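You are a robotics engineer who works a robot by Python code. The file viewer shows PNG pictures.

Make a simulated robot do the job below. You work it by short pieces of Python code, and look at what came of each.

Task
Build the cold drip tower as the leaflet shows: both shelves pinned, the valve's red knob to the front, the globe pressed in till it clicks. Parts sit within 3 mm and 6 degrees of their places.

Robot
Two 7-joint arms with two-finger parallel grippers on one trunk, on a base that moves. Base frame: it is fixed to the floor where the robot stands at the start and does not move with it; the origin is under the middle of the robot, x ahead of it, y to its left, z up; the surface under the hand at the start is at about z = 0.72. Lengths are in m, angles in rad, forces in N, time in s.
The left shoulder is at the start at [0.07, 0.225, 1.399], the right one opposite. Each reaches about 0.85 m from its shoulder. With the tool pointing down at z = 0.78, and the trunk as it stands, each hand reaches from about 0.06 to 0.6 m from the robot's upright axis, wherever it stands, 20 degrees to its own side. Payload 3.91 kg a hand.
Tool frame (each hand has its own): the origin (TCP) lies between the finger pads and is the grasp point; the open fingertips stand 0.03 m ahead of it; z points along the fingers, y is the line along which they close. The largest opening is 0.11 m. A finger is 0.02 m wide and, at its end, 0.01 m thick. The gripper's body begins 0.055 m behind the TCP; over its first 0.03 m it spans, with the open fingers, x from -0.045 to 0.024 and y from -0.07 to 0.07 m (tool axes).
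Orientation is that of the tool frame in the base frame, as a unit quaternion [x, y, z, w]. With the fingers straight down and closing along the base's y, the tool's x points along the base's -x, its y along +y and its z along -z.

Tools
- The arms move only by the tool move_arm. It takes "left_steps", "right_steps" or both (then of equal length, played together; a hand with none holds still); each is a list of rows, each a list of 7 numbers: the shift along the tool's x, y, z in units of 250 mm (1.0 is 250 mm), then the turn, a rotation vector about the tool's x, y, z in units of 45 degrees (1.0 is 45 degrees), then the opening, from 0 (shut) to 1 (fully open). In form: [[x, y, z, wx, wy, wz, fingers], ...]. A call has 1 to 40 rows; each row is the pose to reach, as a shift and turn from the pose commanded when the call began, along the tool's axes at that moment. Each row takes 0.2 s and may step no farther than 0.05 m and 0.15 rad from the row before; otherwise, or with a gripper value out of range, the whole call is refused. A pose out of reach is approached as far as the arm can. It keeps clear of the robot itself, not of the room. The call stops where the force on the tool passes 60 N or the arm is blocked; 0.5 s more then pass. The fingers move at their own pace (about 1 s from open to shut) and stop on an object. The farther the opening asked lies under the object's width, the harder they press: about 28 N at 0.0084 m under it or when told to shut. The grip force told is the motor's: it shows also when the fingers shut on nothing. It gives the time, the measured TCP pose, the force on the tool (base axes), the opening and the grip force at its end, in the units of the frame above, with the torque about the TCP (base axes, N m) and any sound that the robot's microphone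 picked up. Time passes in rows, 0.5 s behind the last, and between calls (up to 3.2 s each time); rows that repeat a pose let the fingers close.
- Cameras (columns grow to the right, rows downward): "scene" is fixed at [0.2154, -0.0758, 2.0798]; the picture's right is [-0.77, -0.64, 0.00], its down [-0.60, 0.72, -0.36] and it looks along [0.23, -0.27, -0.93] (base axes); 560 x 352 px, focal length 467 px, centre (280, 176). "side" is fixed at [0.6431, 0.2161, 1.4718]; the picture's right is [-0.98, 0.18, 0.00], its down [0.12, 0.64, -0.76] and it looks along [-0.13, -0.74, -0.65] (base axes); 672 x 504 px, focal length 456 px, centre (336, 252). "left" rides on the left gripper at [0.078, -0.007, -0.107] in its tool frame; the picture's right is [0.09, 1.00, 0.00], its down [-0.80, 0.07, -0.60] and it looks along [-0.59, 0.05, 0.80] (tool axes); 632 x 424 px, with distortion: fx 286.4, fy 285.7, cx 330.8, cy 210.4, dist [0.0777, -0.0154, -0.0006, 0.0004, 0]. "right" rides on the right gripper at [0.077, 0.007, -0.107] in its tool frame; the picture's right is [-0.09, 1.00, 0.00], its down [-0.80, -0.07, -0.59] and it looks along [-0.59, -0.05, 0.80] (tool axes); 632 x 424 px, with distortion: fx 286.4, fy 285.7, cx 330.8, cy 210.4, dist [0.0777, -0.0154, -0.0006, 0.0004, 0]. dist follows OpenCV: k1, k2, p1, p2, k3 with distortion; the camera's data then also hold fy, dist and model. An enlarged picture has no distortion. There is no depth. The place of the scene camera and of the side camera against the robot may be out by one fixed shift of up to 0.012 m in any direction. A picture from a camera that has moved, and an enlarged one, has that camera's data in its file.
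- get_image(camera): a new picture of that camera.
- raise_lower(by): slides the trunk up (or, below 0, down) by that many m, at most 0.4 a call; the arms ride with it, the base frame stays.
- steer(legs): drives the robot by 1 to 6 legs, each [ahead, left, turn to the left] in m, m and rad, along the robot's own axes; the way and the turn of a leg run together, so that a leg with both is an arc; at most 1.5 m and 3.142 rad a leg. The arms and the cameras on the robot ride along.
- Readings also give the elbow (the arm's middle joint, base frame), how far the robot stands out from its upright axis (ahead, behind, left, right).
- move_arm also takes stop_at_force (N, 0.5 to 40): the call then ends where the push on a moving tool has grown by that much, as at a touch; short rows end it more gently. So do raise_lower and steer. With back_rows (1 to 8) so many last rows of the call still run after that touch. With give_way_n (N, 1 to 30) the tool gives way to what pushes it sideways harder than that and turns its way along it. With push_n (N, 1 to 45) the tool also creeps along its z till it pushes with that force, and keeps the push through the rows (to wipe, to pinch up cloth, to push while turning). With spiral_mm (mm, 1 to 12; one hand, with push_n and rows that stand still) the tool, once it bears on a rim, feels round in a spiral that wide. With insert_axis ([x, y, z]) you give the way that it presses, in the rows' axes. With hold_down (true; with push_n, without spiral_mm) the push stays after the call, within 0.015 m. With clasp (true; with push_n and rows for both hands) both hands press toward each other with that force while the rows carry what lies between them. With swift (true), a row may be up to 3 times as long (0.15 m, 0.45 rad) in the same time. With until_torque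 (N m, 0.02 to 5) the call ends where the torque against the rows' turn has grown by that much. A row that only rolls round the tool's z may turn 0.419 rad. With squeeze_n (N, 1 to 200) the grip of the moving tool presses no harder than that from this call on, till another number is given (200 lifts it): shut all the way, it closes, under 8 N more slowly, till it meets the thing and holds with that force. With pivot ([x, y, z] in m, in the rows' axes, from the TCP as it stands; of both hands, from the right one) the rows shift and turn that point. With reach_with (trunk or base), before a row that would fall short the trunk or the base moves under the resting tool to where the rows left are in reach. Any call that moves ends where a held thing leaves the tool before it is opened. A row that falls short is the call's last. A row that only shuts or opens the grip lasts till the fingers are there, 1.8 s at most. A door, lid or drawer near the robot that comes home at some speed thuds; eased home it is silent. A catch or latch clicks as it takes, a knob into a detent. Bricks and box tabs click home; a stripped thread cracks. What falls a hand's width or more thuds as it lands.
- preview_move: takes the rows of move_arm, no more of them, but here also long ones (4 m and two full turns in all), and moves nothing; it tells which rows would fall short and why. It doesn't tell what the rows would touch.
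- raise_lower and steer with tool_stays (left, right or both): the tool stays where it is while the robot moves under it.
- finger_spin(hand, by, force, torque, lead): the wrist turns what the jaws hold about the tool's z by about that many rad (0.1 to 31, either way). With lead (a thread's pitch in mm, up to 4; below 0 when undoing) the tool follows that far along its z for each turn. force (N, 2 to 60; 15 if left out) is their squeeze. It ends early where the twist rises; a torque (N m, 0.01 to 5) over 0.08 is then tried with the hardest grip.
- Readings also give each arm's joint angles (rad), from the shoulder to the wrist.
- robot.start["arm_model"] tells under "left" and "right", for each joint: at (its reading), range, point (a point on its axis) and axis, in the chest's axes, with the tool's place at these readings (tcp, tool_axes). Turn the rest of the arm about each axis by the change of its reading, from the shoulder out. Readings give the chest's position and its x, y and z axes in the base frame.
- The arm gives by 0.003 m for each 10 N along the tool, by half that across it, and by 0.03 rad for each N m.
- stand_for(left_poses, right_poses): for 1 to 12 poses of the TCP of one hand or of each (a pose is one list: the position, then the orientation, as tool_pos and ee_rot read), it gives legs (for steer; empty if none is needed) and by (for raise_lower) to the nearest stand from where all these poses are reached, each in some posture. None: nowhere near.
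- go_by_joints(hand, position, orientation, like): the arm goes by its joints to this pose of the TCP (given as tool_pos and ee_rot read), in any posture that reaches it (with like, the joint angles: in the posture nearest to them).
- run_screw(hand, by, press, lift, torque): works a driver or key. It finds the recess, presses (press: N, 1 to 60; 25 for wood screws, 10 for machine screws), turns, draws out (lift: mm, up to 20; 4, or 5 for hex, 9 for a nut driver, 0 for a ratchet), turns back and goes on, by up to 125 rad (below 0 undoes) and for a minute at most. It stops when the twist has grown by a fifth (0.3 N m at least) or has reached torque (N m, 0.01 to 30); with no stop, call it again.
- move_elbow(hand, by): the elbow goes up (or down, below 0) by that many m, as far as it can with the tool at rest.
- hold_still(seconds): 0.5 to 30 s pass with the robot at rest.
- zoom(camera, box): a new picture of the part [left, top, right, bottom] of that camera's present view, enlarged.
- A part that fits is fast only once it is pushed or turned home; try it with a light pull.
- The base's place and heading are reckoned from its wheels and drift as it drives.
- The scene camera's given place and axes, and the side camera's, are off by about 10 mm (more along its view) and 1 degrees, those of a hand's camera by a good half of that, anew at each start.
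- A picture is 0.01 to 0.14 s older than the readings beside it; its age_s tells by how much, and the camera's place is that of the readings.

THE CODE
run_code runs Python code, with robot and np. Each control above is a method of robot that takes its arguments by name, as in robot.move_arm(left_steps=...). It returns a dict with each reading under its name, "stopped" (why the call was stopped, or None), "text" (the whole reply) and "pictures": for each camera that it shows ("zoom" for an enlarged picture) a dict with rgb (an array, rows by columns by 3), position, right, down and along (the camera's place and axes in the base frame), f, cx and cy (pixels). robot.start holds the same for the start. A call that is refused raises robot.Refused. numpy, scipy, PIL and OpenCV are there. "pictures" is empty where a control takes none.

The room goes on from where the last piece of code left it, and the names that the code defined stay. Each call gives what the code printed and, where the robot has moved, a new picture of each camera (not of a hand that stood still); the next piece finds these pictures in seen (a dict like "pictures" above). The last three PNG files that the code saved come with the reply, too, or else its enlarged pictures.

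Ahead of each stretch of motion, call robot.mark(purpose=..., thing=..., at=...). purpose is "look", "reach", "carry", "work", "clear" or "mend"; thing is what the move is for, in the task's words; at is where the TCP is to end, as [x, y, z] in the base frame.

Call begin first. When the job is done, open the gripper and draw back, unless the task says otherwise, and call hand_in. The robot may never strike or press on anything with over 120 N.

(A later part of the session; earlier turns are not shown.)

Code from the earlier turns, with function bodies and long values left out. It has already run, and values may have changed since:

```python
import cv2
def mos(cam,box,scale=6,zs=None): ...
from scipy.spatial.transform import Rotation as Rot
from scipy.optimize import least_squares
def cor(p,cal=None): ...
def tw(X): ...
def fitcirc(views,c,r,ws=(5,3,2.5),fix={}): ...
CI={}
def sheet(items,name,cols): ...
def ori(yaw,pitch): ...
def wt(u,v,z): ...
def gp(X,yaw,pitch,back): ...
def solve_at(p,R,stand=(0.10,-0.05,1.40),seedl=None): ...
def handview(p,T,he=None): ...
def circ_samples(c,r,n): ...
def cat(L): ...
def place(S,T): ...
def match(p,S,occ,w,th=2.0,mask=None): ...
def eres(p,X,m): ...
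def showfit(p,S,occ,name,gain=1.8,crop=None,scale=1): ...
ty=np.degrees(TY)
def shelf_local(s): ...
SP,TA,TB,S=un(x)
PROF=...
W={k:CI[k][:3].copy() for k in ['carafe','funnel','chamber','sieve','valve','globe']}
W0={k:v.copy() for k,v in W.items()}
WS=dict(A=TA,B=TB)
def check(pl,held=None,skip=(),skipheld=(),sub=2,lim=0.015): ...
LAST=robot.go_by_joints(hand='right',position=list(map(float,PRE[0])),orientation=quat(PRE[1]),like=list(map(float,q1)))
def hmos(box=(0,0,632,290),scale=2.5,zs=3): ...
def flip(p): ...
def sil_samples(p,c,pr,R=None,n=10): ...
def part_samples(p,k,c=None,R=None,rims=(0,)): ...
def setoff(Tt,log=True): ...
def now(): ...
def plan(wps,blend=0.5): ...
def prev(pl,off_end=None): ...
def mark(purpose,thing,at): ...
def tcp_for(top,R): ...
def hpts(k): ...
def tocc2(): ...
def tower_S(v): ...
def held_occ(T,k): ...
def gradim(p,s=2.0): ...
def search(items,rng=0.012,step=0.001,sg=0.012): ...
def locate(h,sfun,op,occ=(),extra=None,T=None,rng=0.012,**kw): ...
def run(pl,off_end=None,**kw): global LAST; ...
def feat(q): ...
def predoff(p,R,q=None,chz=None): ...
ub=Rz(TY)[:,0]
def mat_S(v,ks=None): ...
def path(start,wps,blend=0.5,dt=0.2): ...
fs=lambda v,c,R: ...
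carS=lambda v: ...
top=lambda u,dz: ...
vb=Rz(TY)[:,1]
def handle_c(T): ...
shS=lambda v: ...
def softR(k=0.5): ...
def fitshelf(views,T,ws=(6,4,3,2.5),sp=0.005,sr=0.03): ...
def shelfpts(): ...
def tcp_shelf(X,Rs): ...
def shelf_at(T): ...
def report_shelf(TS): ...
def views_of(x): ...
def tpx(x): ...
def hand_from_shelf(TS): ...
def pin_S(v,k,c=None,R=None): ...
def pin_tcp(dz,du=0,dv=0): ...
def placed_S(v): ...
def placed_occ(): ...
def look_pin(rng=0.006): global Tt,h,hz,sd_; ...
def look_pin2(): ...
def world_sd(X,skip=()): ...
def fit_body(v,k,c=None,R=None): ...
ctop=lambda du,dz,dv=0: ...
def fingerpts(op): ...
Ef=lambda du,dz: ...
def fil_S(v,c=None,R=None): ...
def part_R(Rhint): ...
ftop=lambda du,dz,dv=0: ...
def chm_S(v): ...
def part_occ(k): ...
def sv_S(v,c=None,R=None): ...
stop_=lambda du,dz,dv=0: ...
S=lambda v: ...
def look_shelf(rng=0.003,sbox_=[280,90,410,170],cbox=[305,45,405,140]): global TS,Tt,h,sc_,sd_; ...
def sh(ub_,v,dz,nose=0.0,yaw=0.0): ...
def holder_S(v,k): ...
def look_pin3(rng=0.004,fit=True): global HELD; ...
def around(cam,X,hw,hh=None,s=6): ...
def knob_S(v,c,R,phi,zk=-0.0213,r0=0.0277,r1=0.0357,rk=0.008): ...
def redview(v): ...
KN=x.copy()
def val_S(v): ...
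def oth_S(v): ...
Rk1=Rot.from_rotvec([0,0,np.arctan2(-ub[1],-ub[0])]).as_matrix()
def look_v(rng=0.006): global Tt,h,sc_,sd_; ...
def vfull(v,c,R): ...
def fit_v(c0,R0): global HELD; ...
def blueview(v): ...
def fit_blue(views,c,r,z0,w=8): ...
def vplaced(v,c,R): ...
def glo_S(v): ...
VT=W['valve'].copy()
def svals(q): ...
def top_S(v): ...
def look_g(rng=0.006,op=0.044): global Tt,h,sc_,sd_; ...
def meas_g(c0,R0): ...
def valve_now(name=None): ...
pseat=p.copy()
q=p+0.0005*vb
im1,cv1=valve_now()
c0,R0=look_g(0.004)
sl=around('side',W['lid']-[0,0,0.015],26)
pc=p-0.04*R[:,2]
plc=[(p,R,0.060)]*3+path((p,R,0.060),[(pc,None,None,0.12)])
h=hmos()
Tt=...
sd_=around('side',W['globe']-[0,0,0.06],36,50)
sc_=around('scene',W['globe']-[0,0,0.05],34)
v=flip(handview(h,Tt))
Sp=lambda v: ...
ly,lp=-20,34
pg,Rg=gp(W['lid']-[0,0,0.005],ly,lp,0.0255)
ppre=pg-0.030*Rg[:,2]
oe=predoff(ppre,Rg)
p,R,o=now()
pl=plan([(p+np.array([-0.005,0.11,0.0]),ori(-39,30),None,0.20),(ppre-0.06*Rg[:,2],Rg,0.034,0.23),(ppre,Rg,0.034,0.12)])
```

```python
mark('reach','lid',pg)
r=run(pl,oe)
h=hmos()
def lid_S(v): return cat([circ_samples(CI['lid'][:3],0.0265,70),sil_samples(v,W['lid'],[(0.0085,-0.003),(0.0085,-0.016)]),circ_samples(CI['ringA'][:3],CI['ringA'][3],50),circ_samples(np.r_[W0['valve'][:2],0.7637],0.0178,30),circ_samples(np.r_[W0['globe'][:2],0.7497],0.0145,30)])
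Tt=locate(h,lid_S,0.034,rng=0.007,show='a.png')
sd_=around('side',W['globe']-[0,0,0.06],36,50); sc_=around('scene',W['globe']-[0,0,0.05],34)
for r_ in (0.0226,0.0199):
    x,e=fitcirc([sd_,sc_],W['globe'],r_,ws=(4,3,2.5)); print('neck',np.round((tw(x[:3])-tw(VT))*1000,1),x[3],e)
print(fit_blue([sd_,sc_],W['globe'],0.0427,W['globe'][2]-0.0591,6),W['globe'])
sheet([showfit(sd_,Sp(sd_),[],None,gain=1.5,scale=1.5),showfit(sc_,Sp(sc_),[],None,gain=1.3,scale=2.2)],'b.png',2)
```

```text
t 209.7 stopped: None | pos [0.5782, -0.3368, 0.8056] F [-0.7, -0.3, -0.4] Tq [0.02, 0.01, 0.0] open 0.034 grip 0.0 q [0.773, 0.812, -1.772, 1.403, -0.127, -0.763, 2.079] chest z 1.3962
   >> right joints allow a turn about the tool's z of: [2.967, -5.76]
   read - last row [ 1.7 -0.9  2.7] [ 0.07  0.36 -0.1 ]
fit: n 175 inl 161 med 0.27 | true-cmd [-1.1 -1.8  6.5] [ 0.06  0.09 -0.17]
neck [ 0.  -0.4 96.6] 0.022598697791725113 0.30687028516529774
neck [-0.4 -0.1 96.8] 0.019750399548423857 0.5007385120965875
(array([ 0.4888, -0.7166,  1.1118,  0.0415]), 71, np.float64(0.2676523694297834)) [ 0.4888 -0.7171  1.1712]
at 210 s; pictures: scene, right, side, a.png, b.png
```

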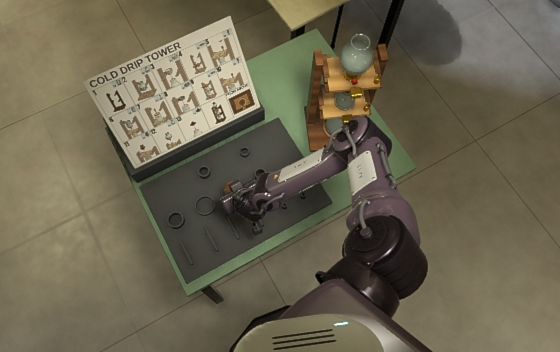

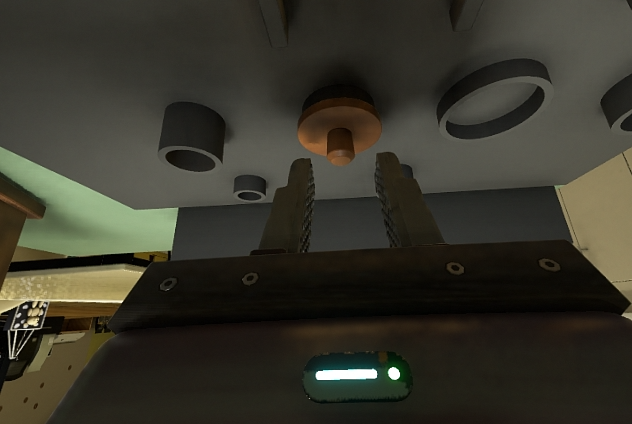

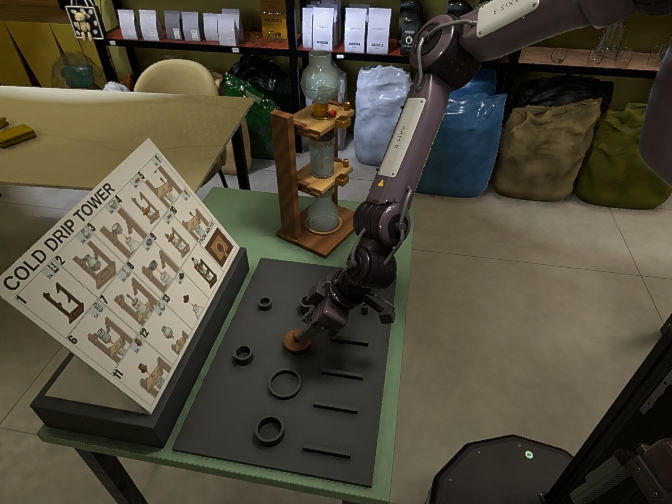

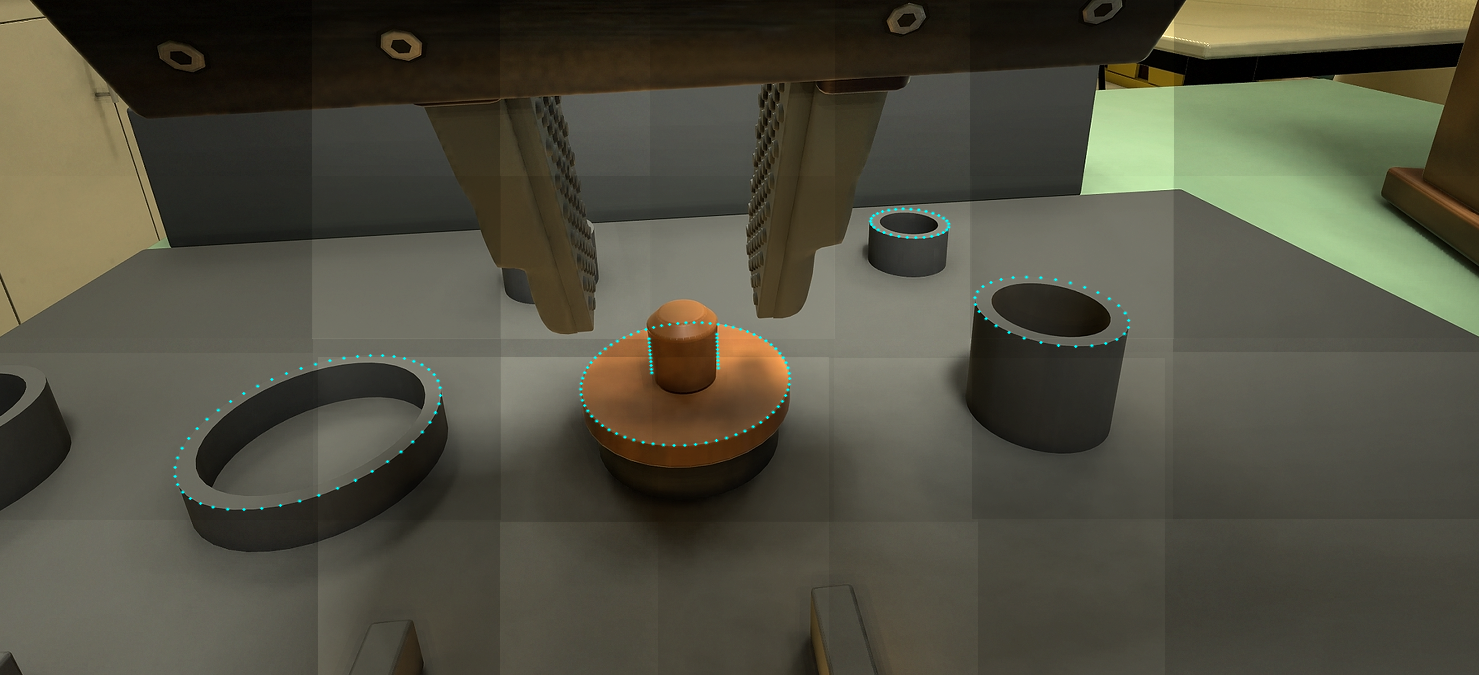

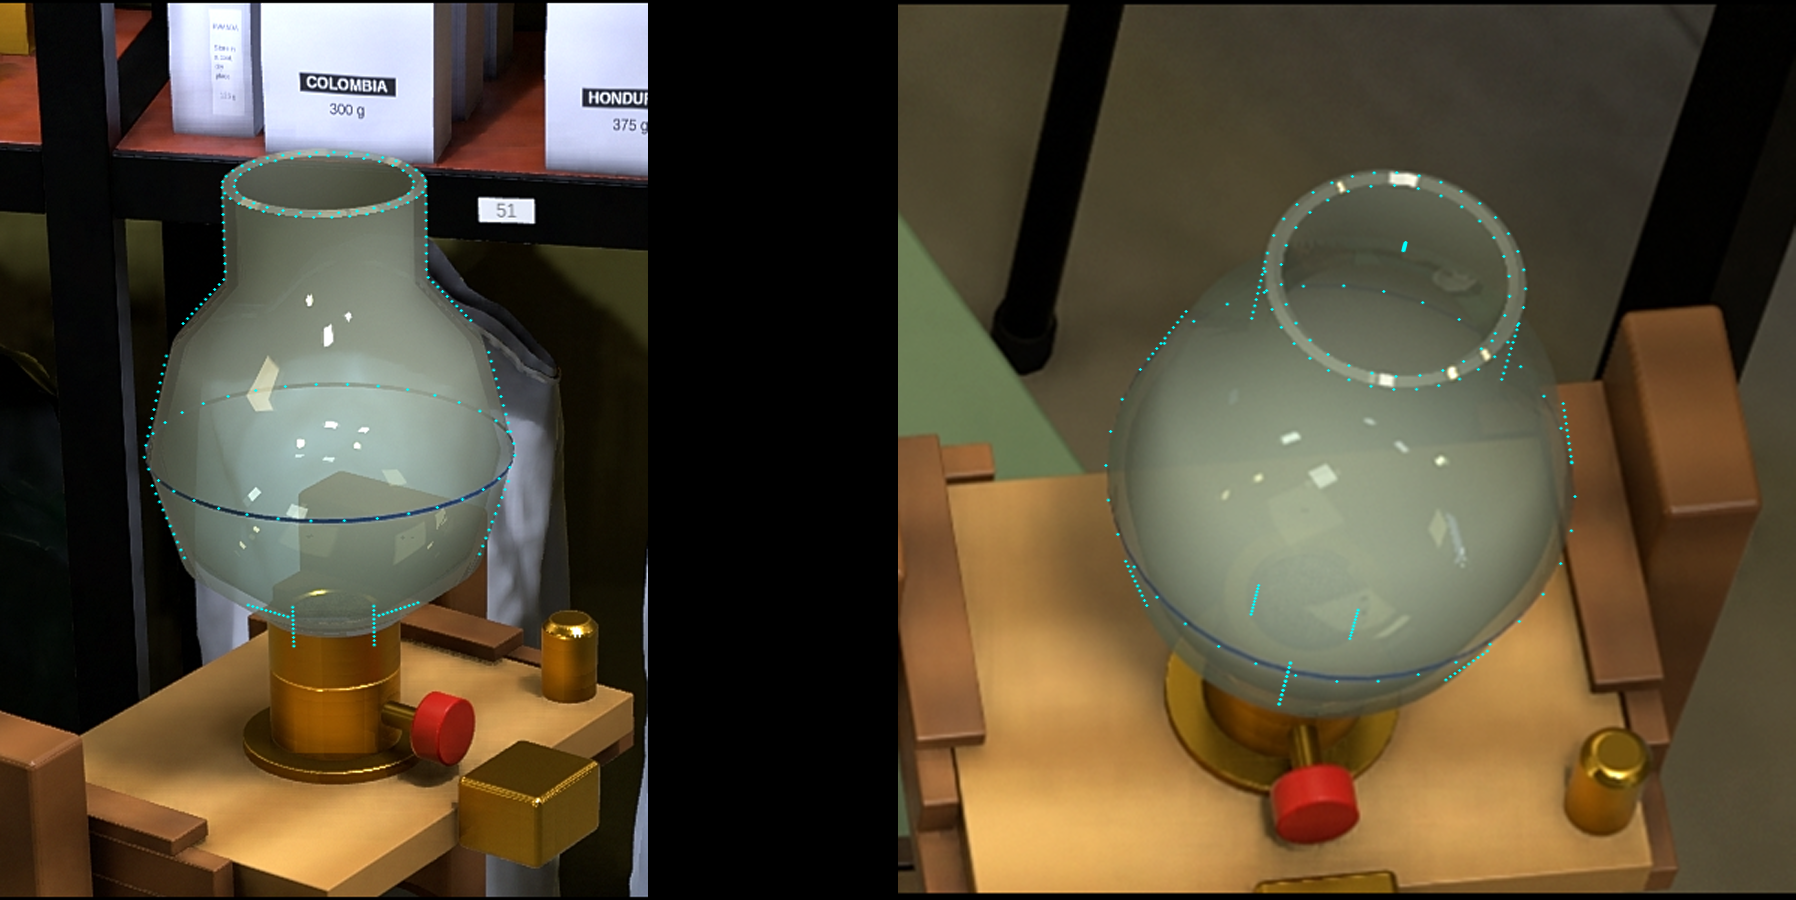

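```python
W['globe']=wt(*(tw(VT)+np.array([-0.0001,-0.0003,0.0966])))
setoff(Tt)
pl=plan([(pg+[0,0,0.0005],Rg,None,0.07)])
pl+=[(pl[-1][0],Rg,0.0)]
r=run(pl)
h=hmos()
Tt=locate(h,lid_S,0.016,rng=0.004,show='a.png')
print((Tt[0]-pg)*1000)
```

```text
t 211.6 stopped: None | pos [0.5926, -0.344, 0.7787] F [-0.2, 1.9, -0.1] Tq [0.0, 0.02, 0.01] open 0.0165 grip 28.5 q [0.747, 0.733, -1.768, 1.244, -0.098, -0.691, 2.059] chest z 1.3962
   >> right joints allow a turn about the tool's z of: [3.142, -5.76]
   read - last row [ 1.3 -1.1  0.8] [-0.31  0.01 -0.28]
fit: n 135 inl 118 med 0.29 | true-cmd [-1.  -1.9  6.6] [-0.28 -0.03 -0.47]
[ 0.0769 -0.1424  0.6136]
at 212 s; pictures: scene, right, side, a.png
```

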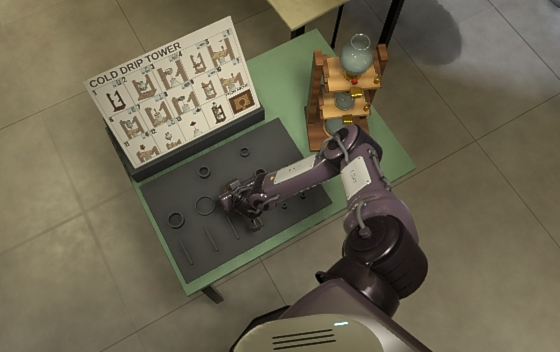

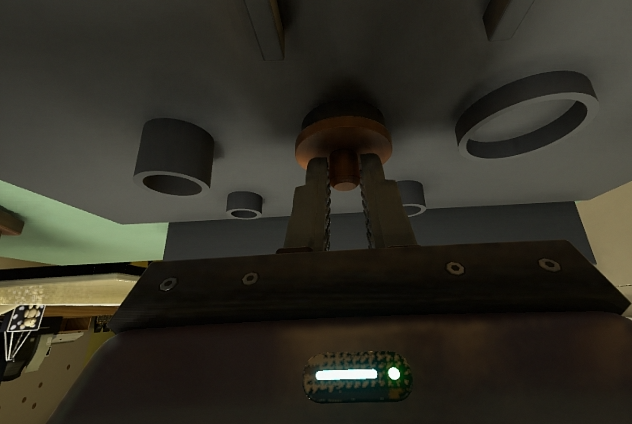

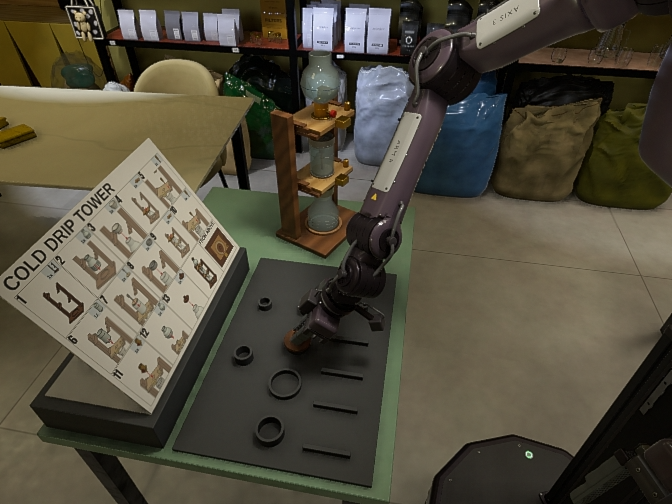

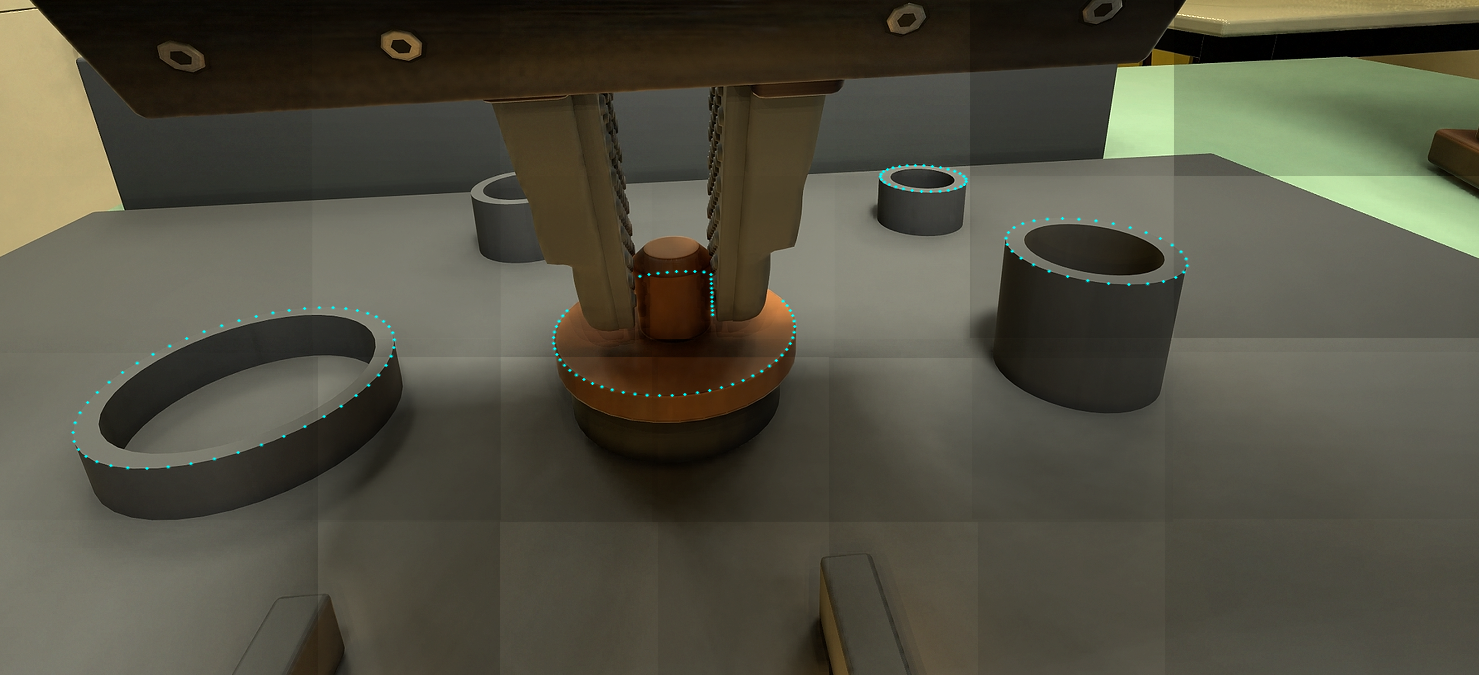

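```python
setoff(Tt,log=False)
HELD=(Tt[1].T@(W['lid']-Tt[0]),Tt[1].T.copy()); print(HELD[0])
RT=part_R(ori(ty,lp))
GT=W['globe'].copy(); LTOP=GT+[0,0,0.022]
pT=tcp_for(LTOP,RT); pa=pT+[0,0,0.021]
oe=predoff(pa,RT)
p,R,o=now()
pl=plan([(p+[0,0,0.04],R,None,0.09),(np.array([0.545,-0.43,1.03]),part_R(ori(-28,lp)),None,0.22),(np.array([0.485,-0.60,1.25]),part_R(ori(-40,lp)),None,0.22),(pa+[0,0,0.012],RT,None,0.14),(pa,RT,None,0.05)])
check(pl,held=(hpts('lid'),0.016),skip=['lid'],skipheld=['holder_lid'],lim=0.05); prev(pl,oe)
print(np.round([a[0] for a in pl],3))
```

```text
[-0.0023  0.0003  0.0218]
predicted offset [ 0.5  2.  -1.8] +- [0.5 0.5 0.5] q [ 1.05  1.94 -1.05  1.77 -1.1  -0.19  2.23]
22 rows; held-table 6.4@0 | held-globe 11.0@21 | finger-holder_lid 11.7@0 | held-supA 19.2@0 | finger-table 24.7@0 | finger-globe 29.2@21 | held-ringA 37.9@0 | finger-supA 39.3@0 | finger-ringA 48.2@0 | held-holder_valve 48.7@1.5
every row is in reach
[[ 0.59  -0.345  0.788]
 [ 0.59  -0.345  0.799]
 [ 0.589 -0.347  0.817]
 [ 0.585 -0.354  0.845]
 [ 0.578 -0.368  0.881]
 [ 0.569 -0.384  0.919]
 [ 0.561 -0.4    0.958]
 [ 0.552 -0.416  0.996]
 [ 0.544 -0.436  1.033]
 [ 0.535 -0.459  1.067]
 [ 0.526 -0.484  1.1  ]
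 [ 0.517 -0.51   1.133]
 [ 0.508 -0.535  1.166]
 [ 0.499 -0.561  1.199]
 [ 0.491 -0.586  1.228]
 [ 0.485 -0.613  1.244]
 [ 0.483 -0.639  1.247]
 [ 0.481 -0.667  1.246]
 [ 0.48  -0.69   1.243]
 [ 0.479 -0.704  1.238]
 [ 0.479 -0.707  1.233]
 [ 0.479 -0.707  1.231]]
at 212 s; pictures: scene, side
```

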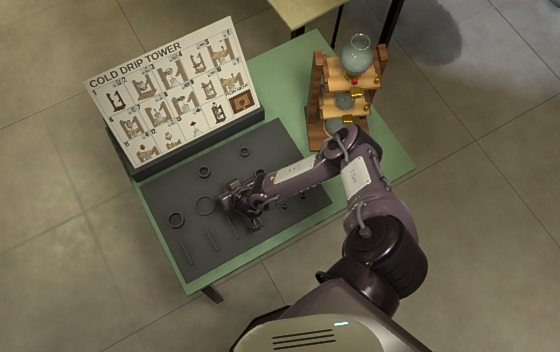

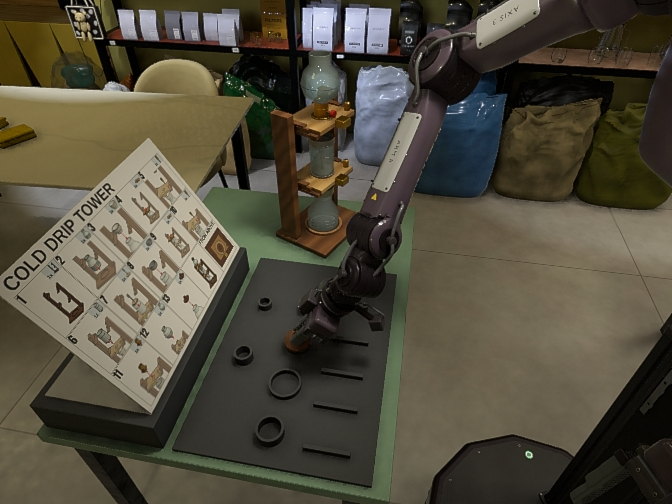

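```python
mark('carry','lid',pT)
r=run(pl,oe)
def top2_S(v): return cat([top_S(v),circ_samples(GT,0.0226,60),circ_samples(GT,0.0199,50),sil_samples(v,GT,PROF['globe'][:2])])
def look_l(rng=0.005,op=0.016):
    global h,Tt,sd_,sc_
    h=hmos()
    Tt=locate(h,top2_S,op,occ=placed_occ()+[([-0.028,-0.028,-0.085],[0.028,0.028,-0.035],(GT,np.eye(3)))],rng=rng,show='a.png',extra=lambda T:held_occ(T,'lid'))
    c0=Tt[0]+Tt[1]@HELD[0]; R0=Tt[1]@HELD[1]
    sd_=around('side',c0-[0,0,0.03],24,22); sc_=around('scene',c0-[0,0,0.03],22)
    Sp=lambda v:cat([part_samples(v,'lid',c0,R0,rims=(2,3,5)),circ_samples(GT,0.0226,30),circ_samples(GT,0.0199,30)])
    sheet([showfit(sd_,Sp(sd_),[],None,gain=1.5,scale=3.2),showfit(sc_,Sp(sc_),[],None,gain=1.3,scale=3.2)],'b.png',2)
    print('lid rel seat',np.round((tw(c0)-tw(LTOP))*1000,1),'tilt',np.round(np.degrees(R0[:2,2]),2))
    return c0,R0
c0,R0=look_l()
```

```text
t 216.3 stopped: None | pos [0.4803, -0.7116, 1.2316] F [-0.1, -0.5, 0.6] Tq [0.0, 0.0, 0.02] open 0.0163 grip 27.8 q [1.218, 1.93, -1.143, 1.761, -1.164, -0.223, 2.185] chest z 1.3953
   >> right joints allow a turn about the tool's z of: [0.873, -5.76]
   read - last row [ 1.9 -2.2 -1.3] [0.   0.15 0.18]
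fit: n 140 inl 127 med 0.26 | true-cmd [ 0.6  1.1 -2.8] [0.36 0.24 0.26]
lid rel seat [ 0.6 -0.5 19.9] tilt [ 0.24 -0.36]
at 216 s; pictures: scene, right, side, a.png, b.png
```

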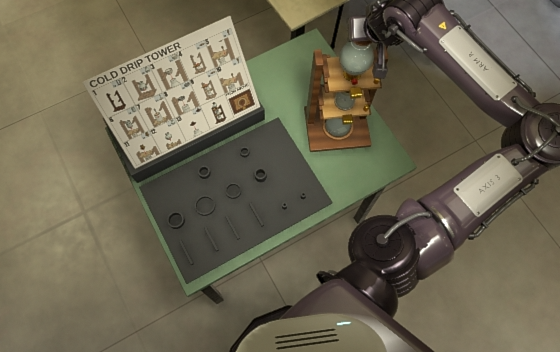

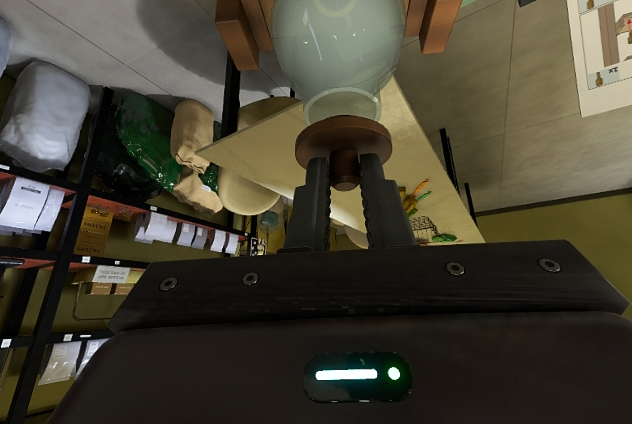

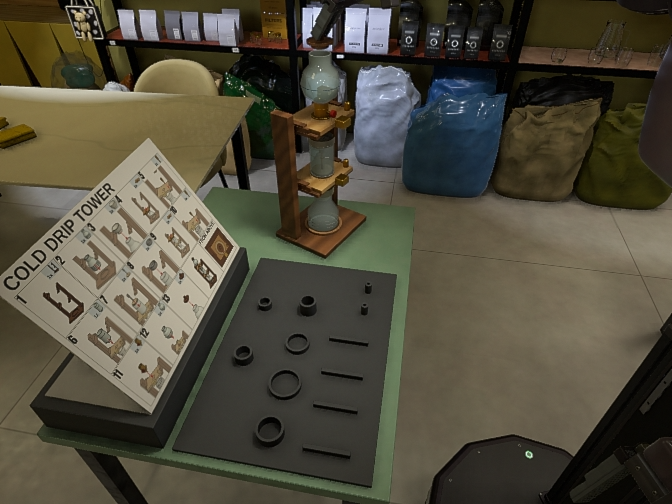

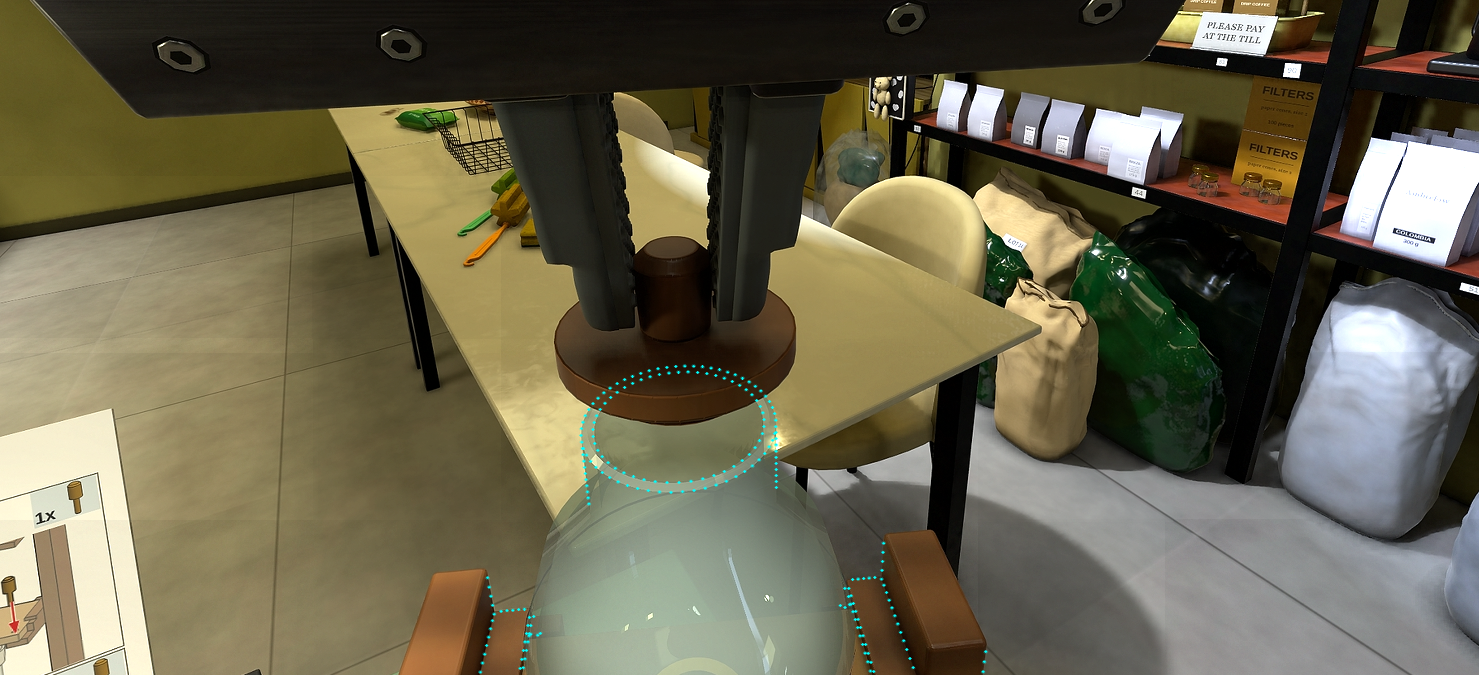

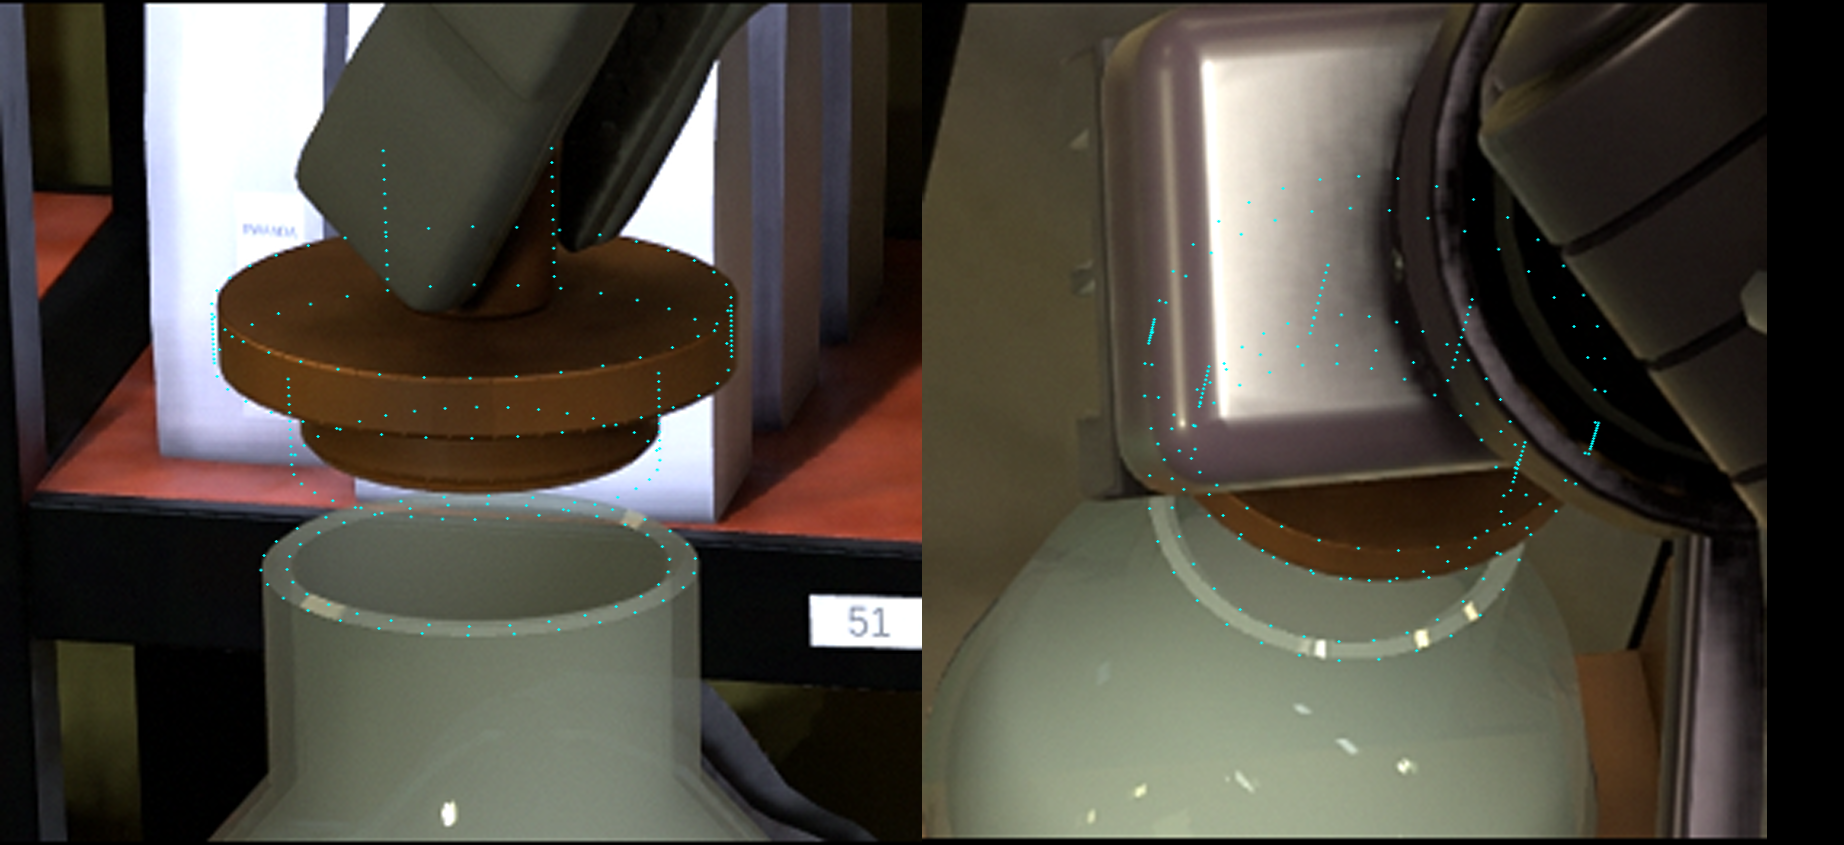

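```python
PROF['lid']=[(0.0085,0),(0.0085,-0.016),(0.0265,-0.0163),(0.0265,-0.0222),(0.0185,-0.0225),(0.0185,-0.030)]
setoff(Tt)
p,R,o=now()
p1=p-0.0002*ub+0.0006*vb-[0,0,0.004]
pl=[(p1,R,0.0)]+[(p1-[0,0,d],R,0.0) for d in (0.004,0.008,0.011,0.014,0.016,0.018,0.0195)]
r=run(pl,stop_at_force=3)
c0,R0=look_l(0.003)
```

```text
t 218.6 stopped: stopped in row 8 (right hand): the force on the tool changed by as much as was asked; the commanded pose now lies on the row's line, as far along as the tool got | pos [0.4811, -0.709, 1.2108] F [0.5, 0.0, 0.2] Tq [0.01, 0.05, -0.01] open 0.0163 grip 28.4 q [1.201, 1.936, -1.199, 1.777, -1.094, -0.234, 2.194] chest z 1.3953
   >> right joints allow a turn about the tool's z of: [0.873, -5.76]
   >> stopped in row 8 (right hand): the force on the tool changed by as much as was asked; the commanded pose now lies on the row's line, as far along as the tool got
   read - last row [ 2.5 -0.2  1.4] [0.   0.15 0.18]
fit: n 110 inl 104 med 0.25 | true-cmd [ 0.1  2.6 -0.8] [0.22 0.16 0.24]
lid rel seat [-1.   0.8 -0.2] tilt [ 0.16 -0.22]
at 219 s; pictures: scene, right, side, a.png, b.png
```

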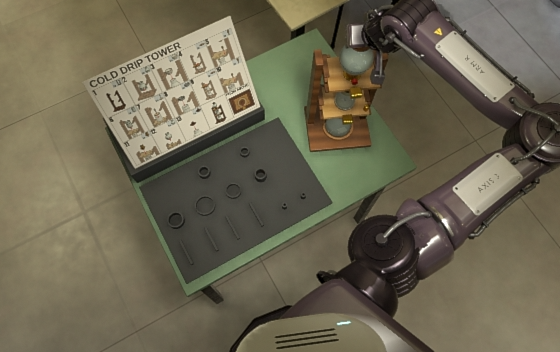

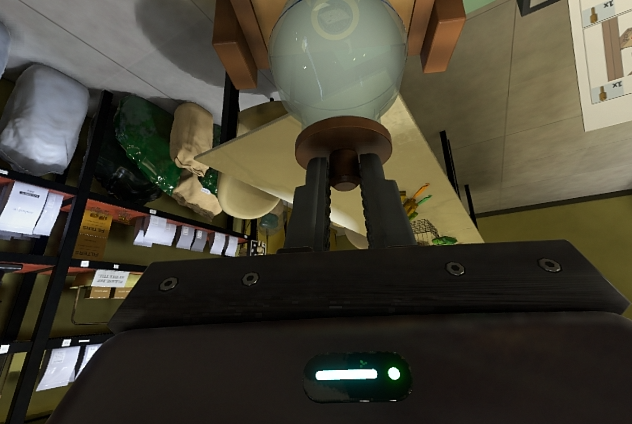

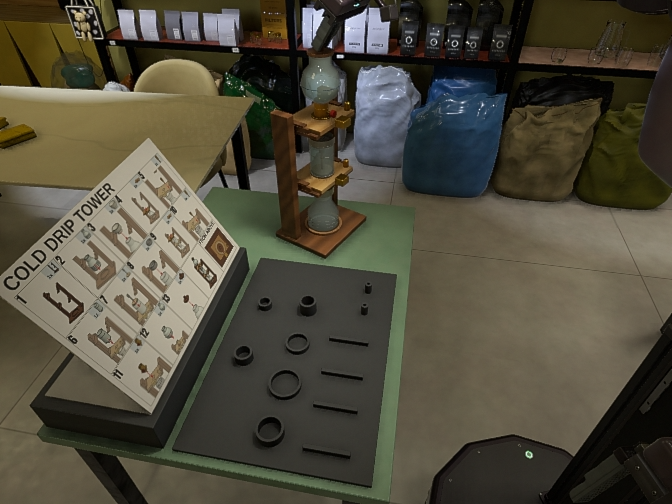

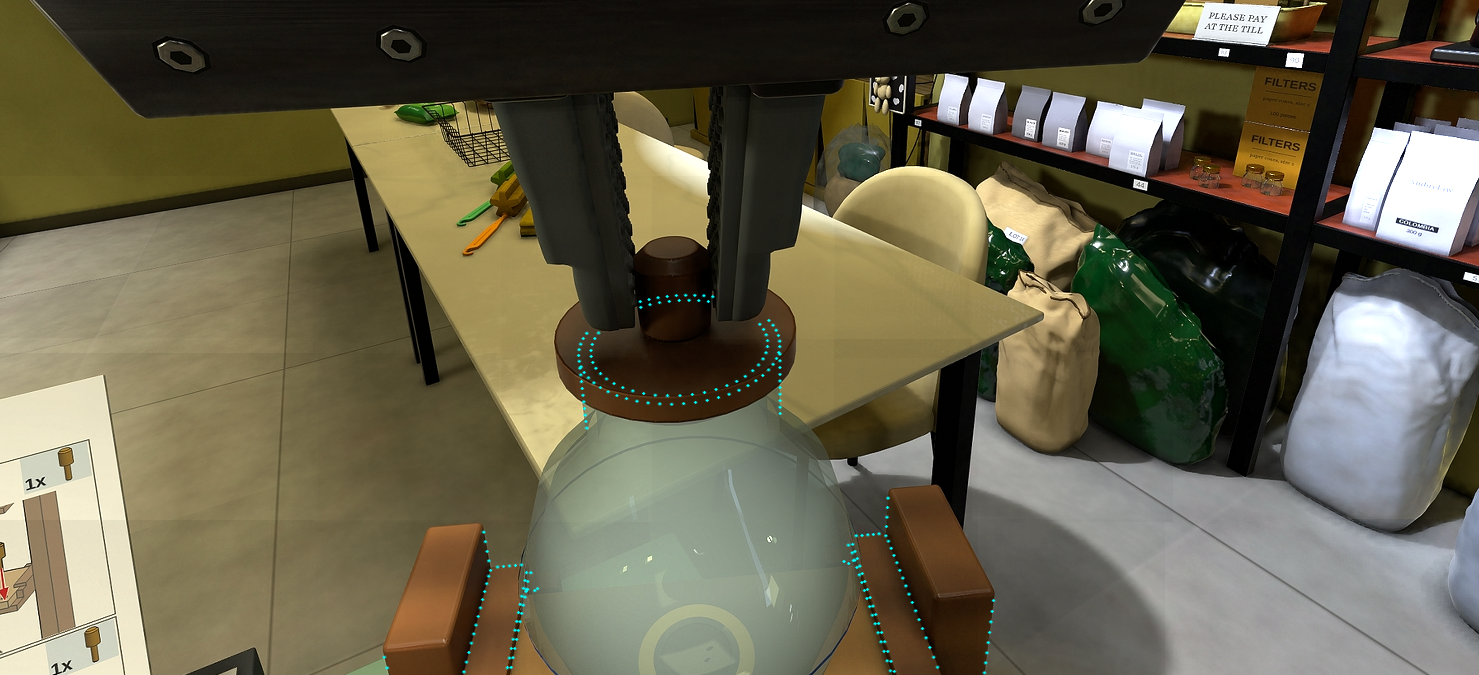

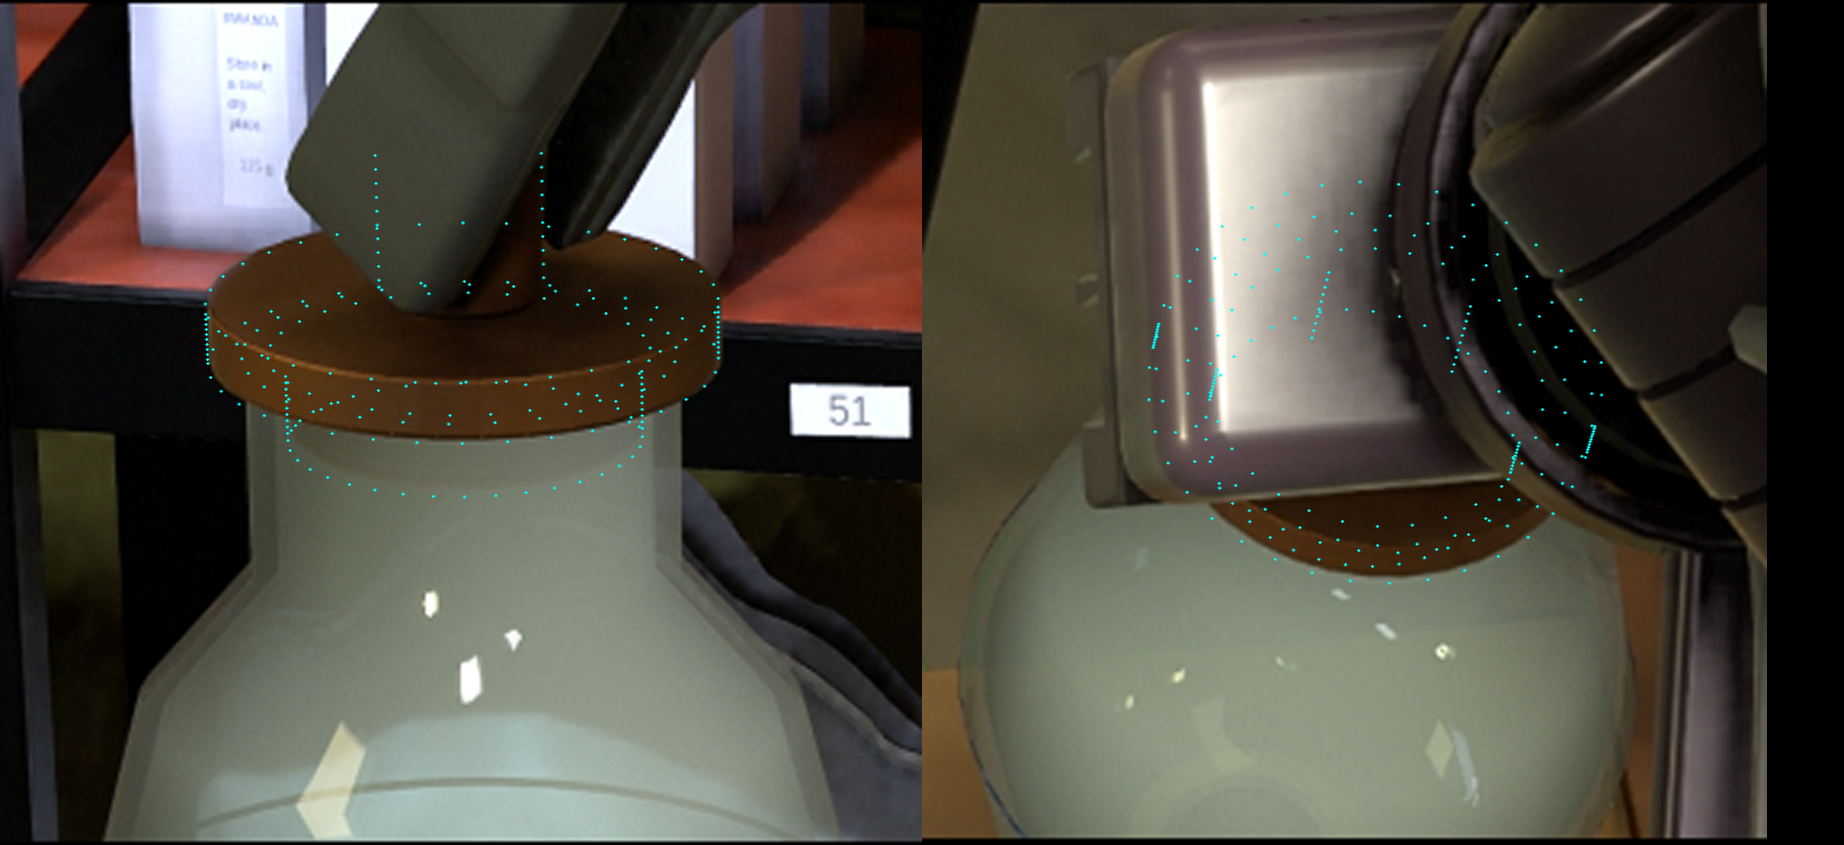

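```python
setoff(Tt,log=False)
W['lid']=c0.copy()
p,R,o=now(); pc=p-0.035*R[:,2]; pe=wt(-0.105,-0.035,1.235)
pl=[(p,R,0.04)]*3+path((p,R,0.04),[(pc,None,None,0.10),(pe,R,0.08,0.16)])
check(pl,lim=0.03); prev(pl)
mark('clear','lid',pe)
r=run(pl)
sd_=cor(mos('side',[265,25,380,265],6)); sc_=cor(mos('scene',[295,15,400,160],6))
sheet([np.clip(sd_['rgb']*1.5,0,255).astype('uint8'),cv2.resize(np.clip(sc_['rgb']*1.3,0,255).astype('uint8'),None,fx=1.6,fy=1.6,interpolation=cv2.INTER_CUBIC)],'a.png',2)
```

```text
11 rows; finger-lid 2.5@0.5 | finger-globe 8.1@0.5
every row is in reach
t 222.1 stopped: None | pos [0.3622, -0.6419, 1.237] F [0.0, 0.3, 0.4] Tq [0.02, 0.0, 0.01] open 0.0801 grip 0.1 q [1.346, 2.375, -1.246, 2.236, -1.143, -0.154, 2.255] chest z 1.3965
   >> right joints allow a turn about the tool's z of: [0.698, -5.411]
   read - last row [0.4 0.2 1.2] [0.2  0.06 0.24]
at 222 s; pictures: scene, right, side
```

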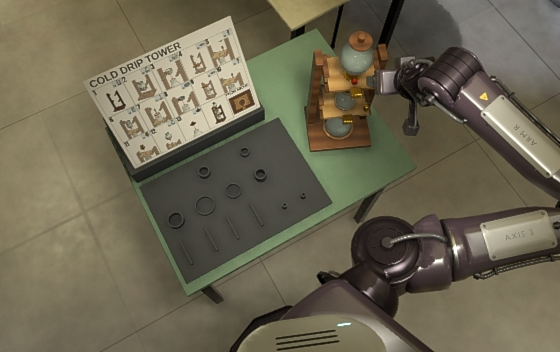

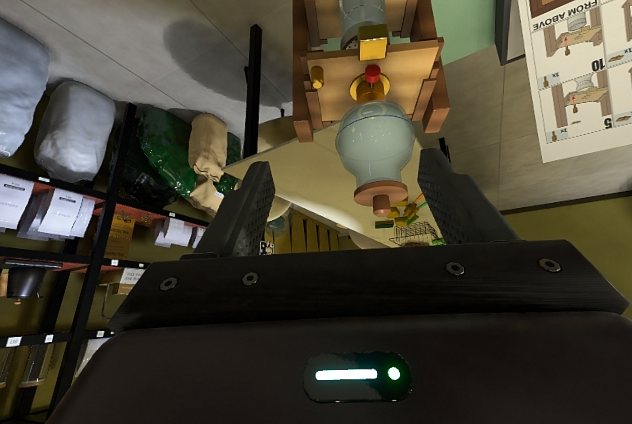

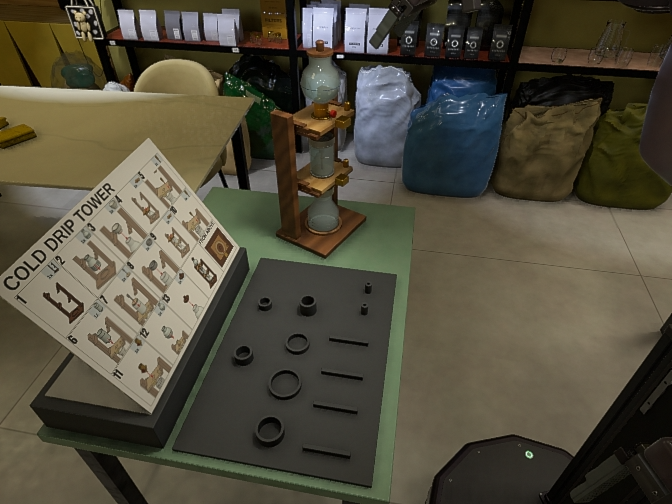

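```python
h=hmos()
Tt=locate(h,top_S,0.08,occ=placed_occ()+[([-0.03,-0.03,-0.09],[0.03,0.03,0],(GT,np.eye(3)))],rng=0.005,show=None)
v=flip(handview(h,Tt))
x,e=fitcirc([sd_,sc_,v],W['lid']-[0,0,0.0163],0.0265,ws=(4,3,2.5)); print('lid disc',np.round(tw(x[:3])*1000,1),x[3],e)
for k in W: print(k,np.round(tw(W[k])*1000,1))
# knob direction
vs=[sd_,sc_,v]; S0_=[knob_S(v_,VT,Rk1,0,*KN[1:]) for v_ in vs]; y=np.zeros(4)
mv=lambda X,y:(X-VT)@Rot.from_rotvec([0,0,y[3]]).as_matrix().T+VT+y[:3]
fl=place(circ_samples([0,0,-0.0308],0.0227,60),(VT,np.eye(3)))
S0_=[cat([s_,(fl[0][m],fl[1][m])]) for s_,m in zip(S0_,[((fl[0]-VT)[:,:2]@(v_['position']-VT)[:2]>0) for v_ in vs])]
for w in (4,3,2):
    M=[match(v_,(mv(s_[0],y),s_[1]),[],w) for v_,s_ in zip(vs,S0_)]
    s=least_squares(lambda y:np.concatenate([eres(v_,mv(s_[0],y),m) for v_,s_,m in zip(vs,S0_,M)]),y,loss='cauchy',f_scale=0.7,x_scale=[.001,.001,.001,.02]); y=s.x
print('valve shift mm',y[:3]*1000,'knob turn deg',np.degrees(y[3]))
def allS(v): return cat([part_samples(v,k,rims=rm) for k,rm in dict(carafe=(),funnel=(0,),chamber=(),sieve=(0,),pin1=(1,),pin2=(1,),valve=(2,),globe=(3,),lid=(2,)).items()]+[place(shelf_local(SP),WS[k]) for k in WS])
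im=showfit(sd_,allS(sd_),placed_occ(),None,gain=1.6,scale=1.4); H_=im.shape[0]
sheet([im[:H_//2+20],im[H_//2-20:]],'a.png',2)
im=np.clip(sd_['rgb']*1.7,0,255).astype('uint8'); im=cv2.resize(im,None,fx=1.4,fy=1.4,interpolation=cv2.INTER_CUBIC)
sheet([im[:H_//2+20],im[H_//2-20:]],'b.png',2)
sheet([np.clip(sc_['rgb']*1.3,0,255).astype('uint8'),np.clip(v['rgb'][:,250:1000]*1.3,0,255).astype('uint8')],'c.png',2)
```

```text
fit: n 695 inl 603 med 0.44 | true-cmd [ 2.5  1.8 -0.2] [0.38 0.33 0.21]
lid disc [  39.5    0.5 1177.1] 0.02648827377068161 0.2745328493062069
carafe [ 40.   -0.3 844.2]
funnel [ 40.    0.2 864. ]
chamber [ 40.7  -0.4 977.2]
sieve [ 41.2  -1.2 992.8]
valve [  40.     0.3 1074.7]
globe [  39.9    0.  1171.3]
filter [ 39.2   0.9 969.7]
lid [  38.9    0.8 1193.2]
pin1 [ 10.  -56.5 916.2]
pin2 [  10.1  -56.4 1058.9]
valve shift mm [-0.5038  0.0376  0.3429] knob turn deg -0.7691060951102625
at 222 s; pictures: a.png, b.png, c.png
```

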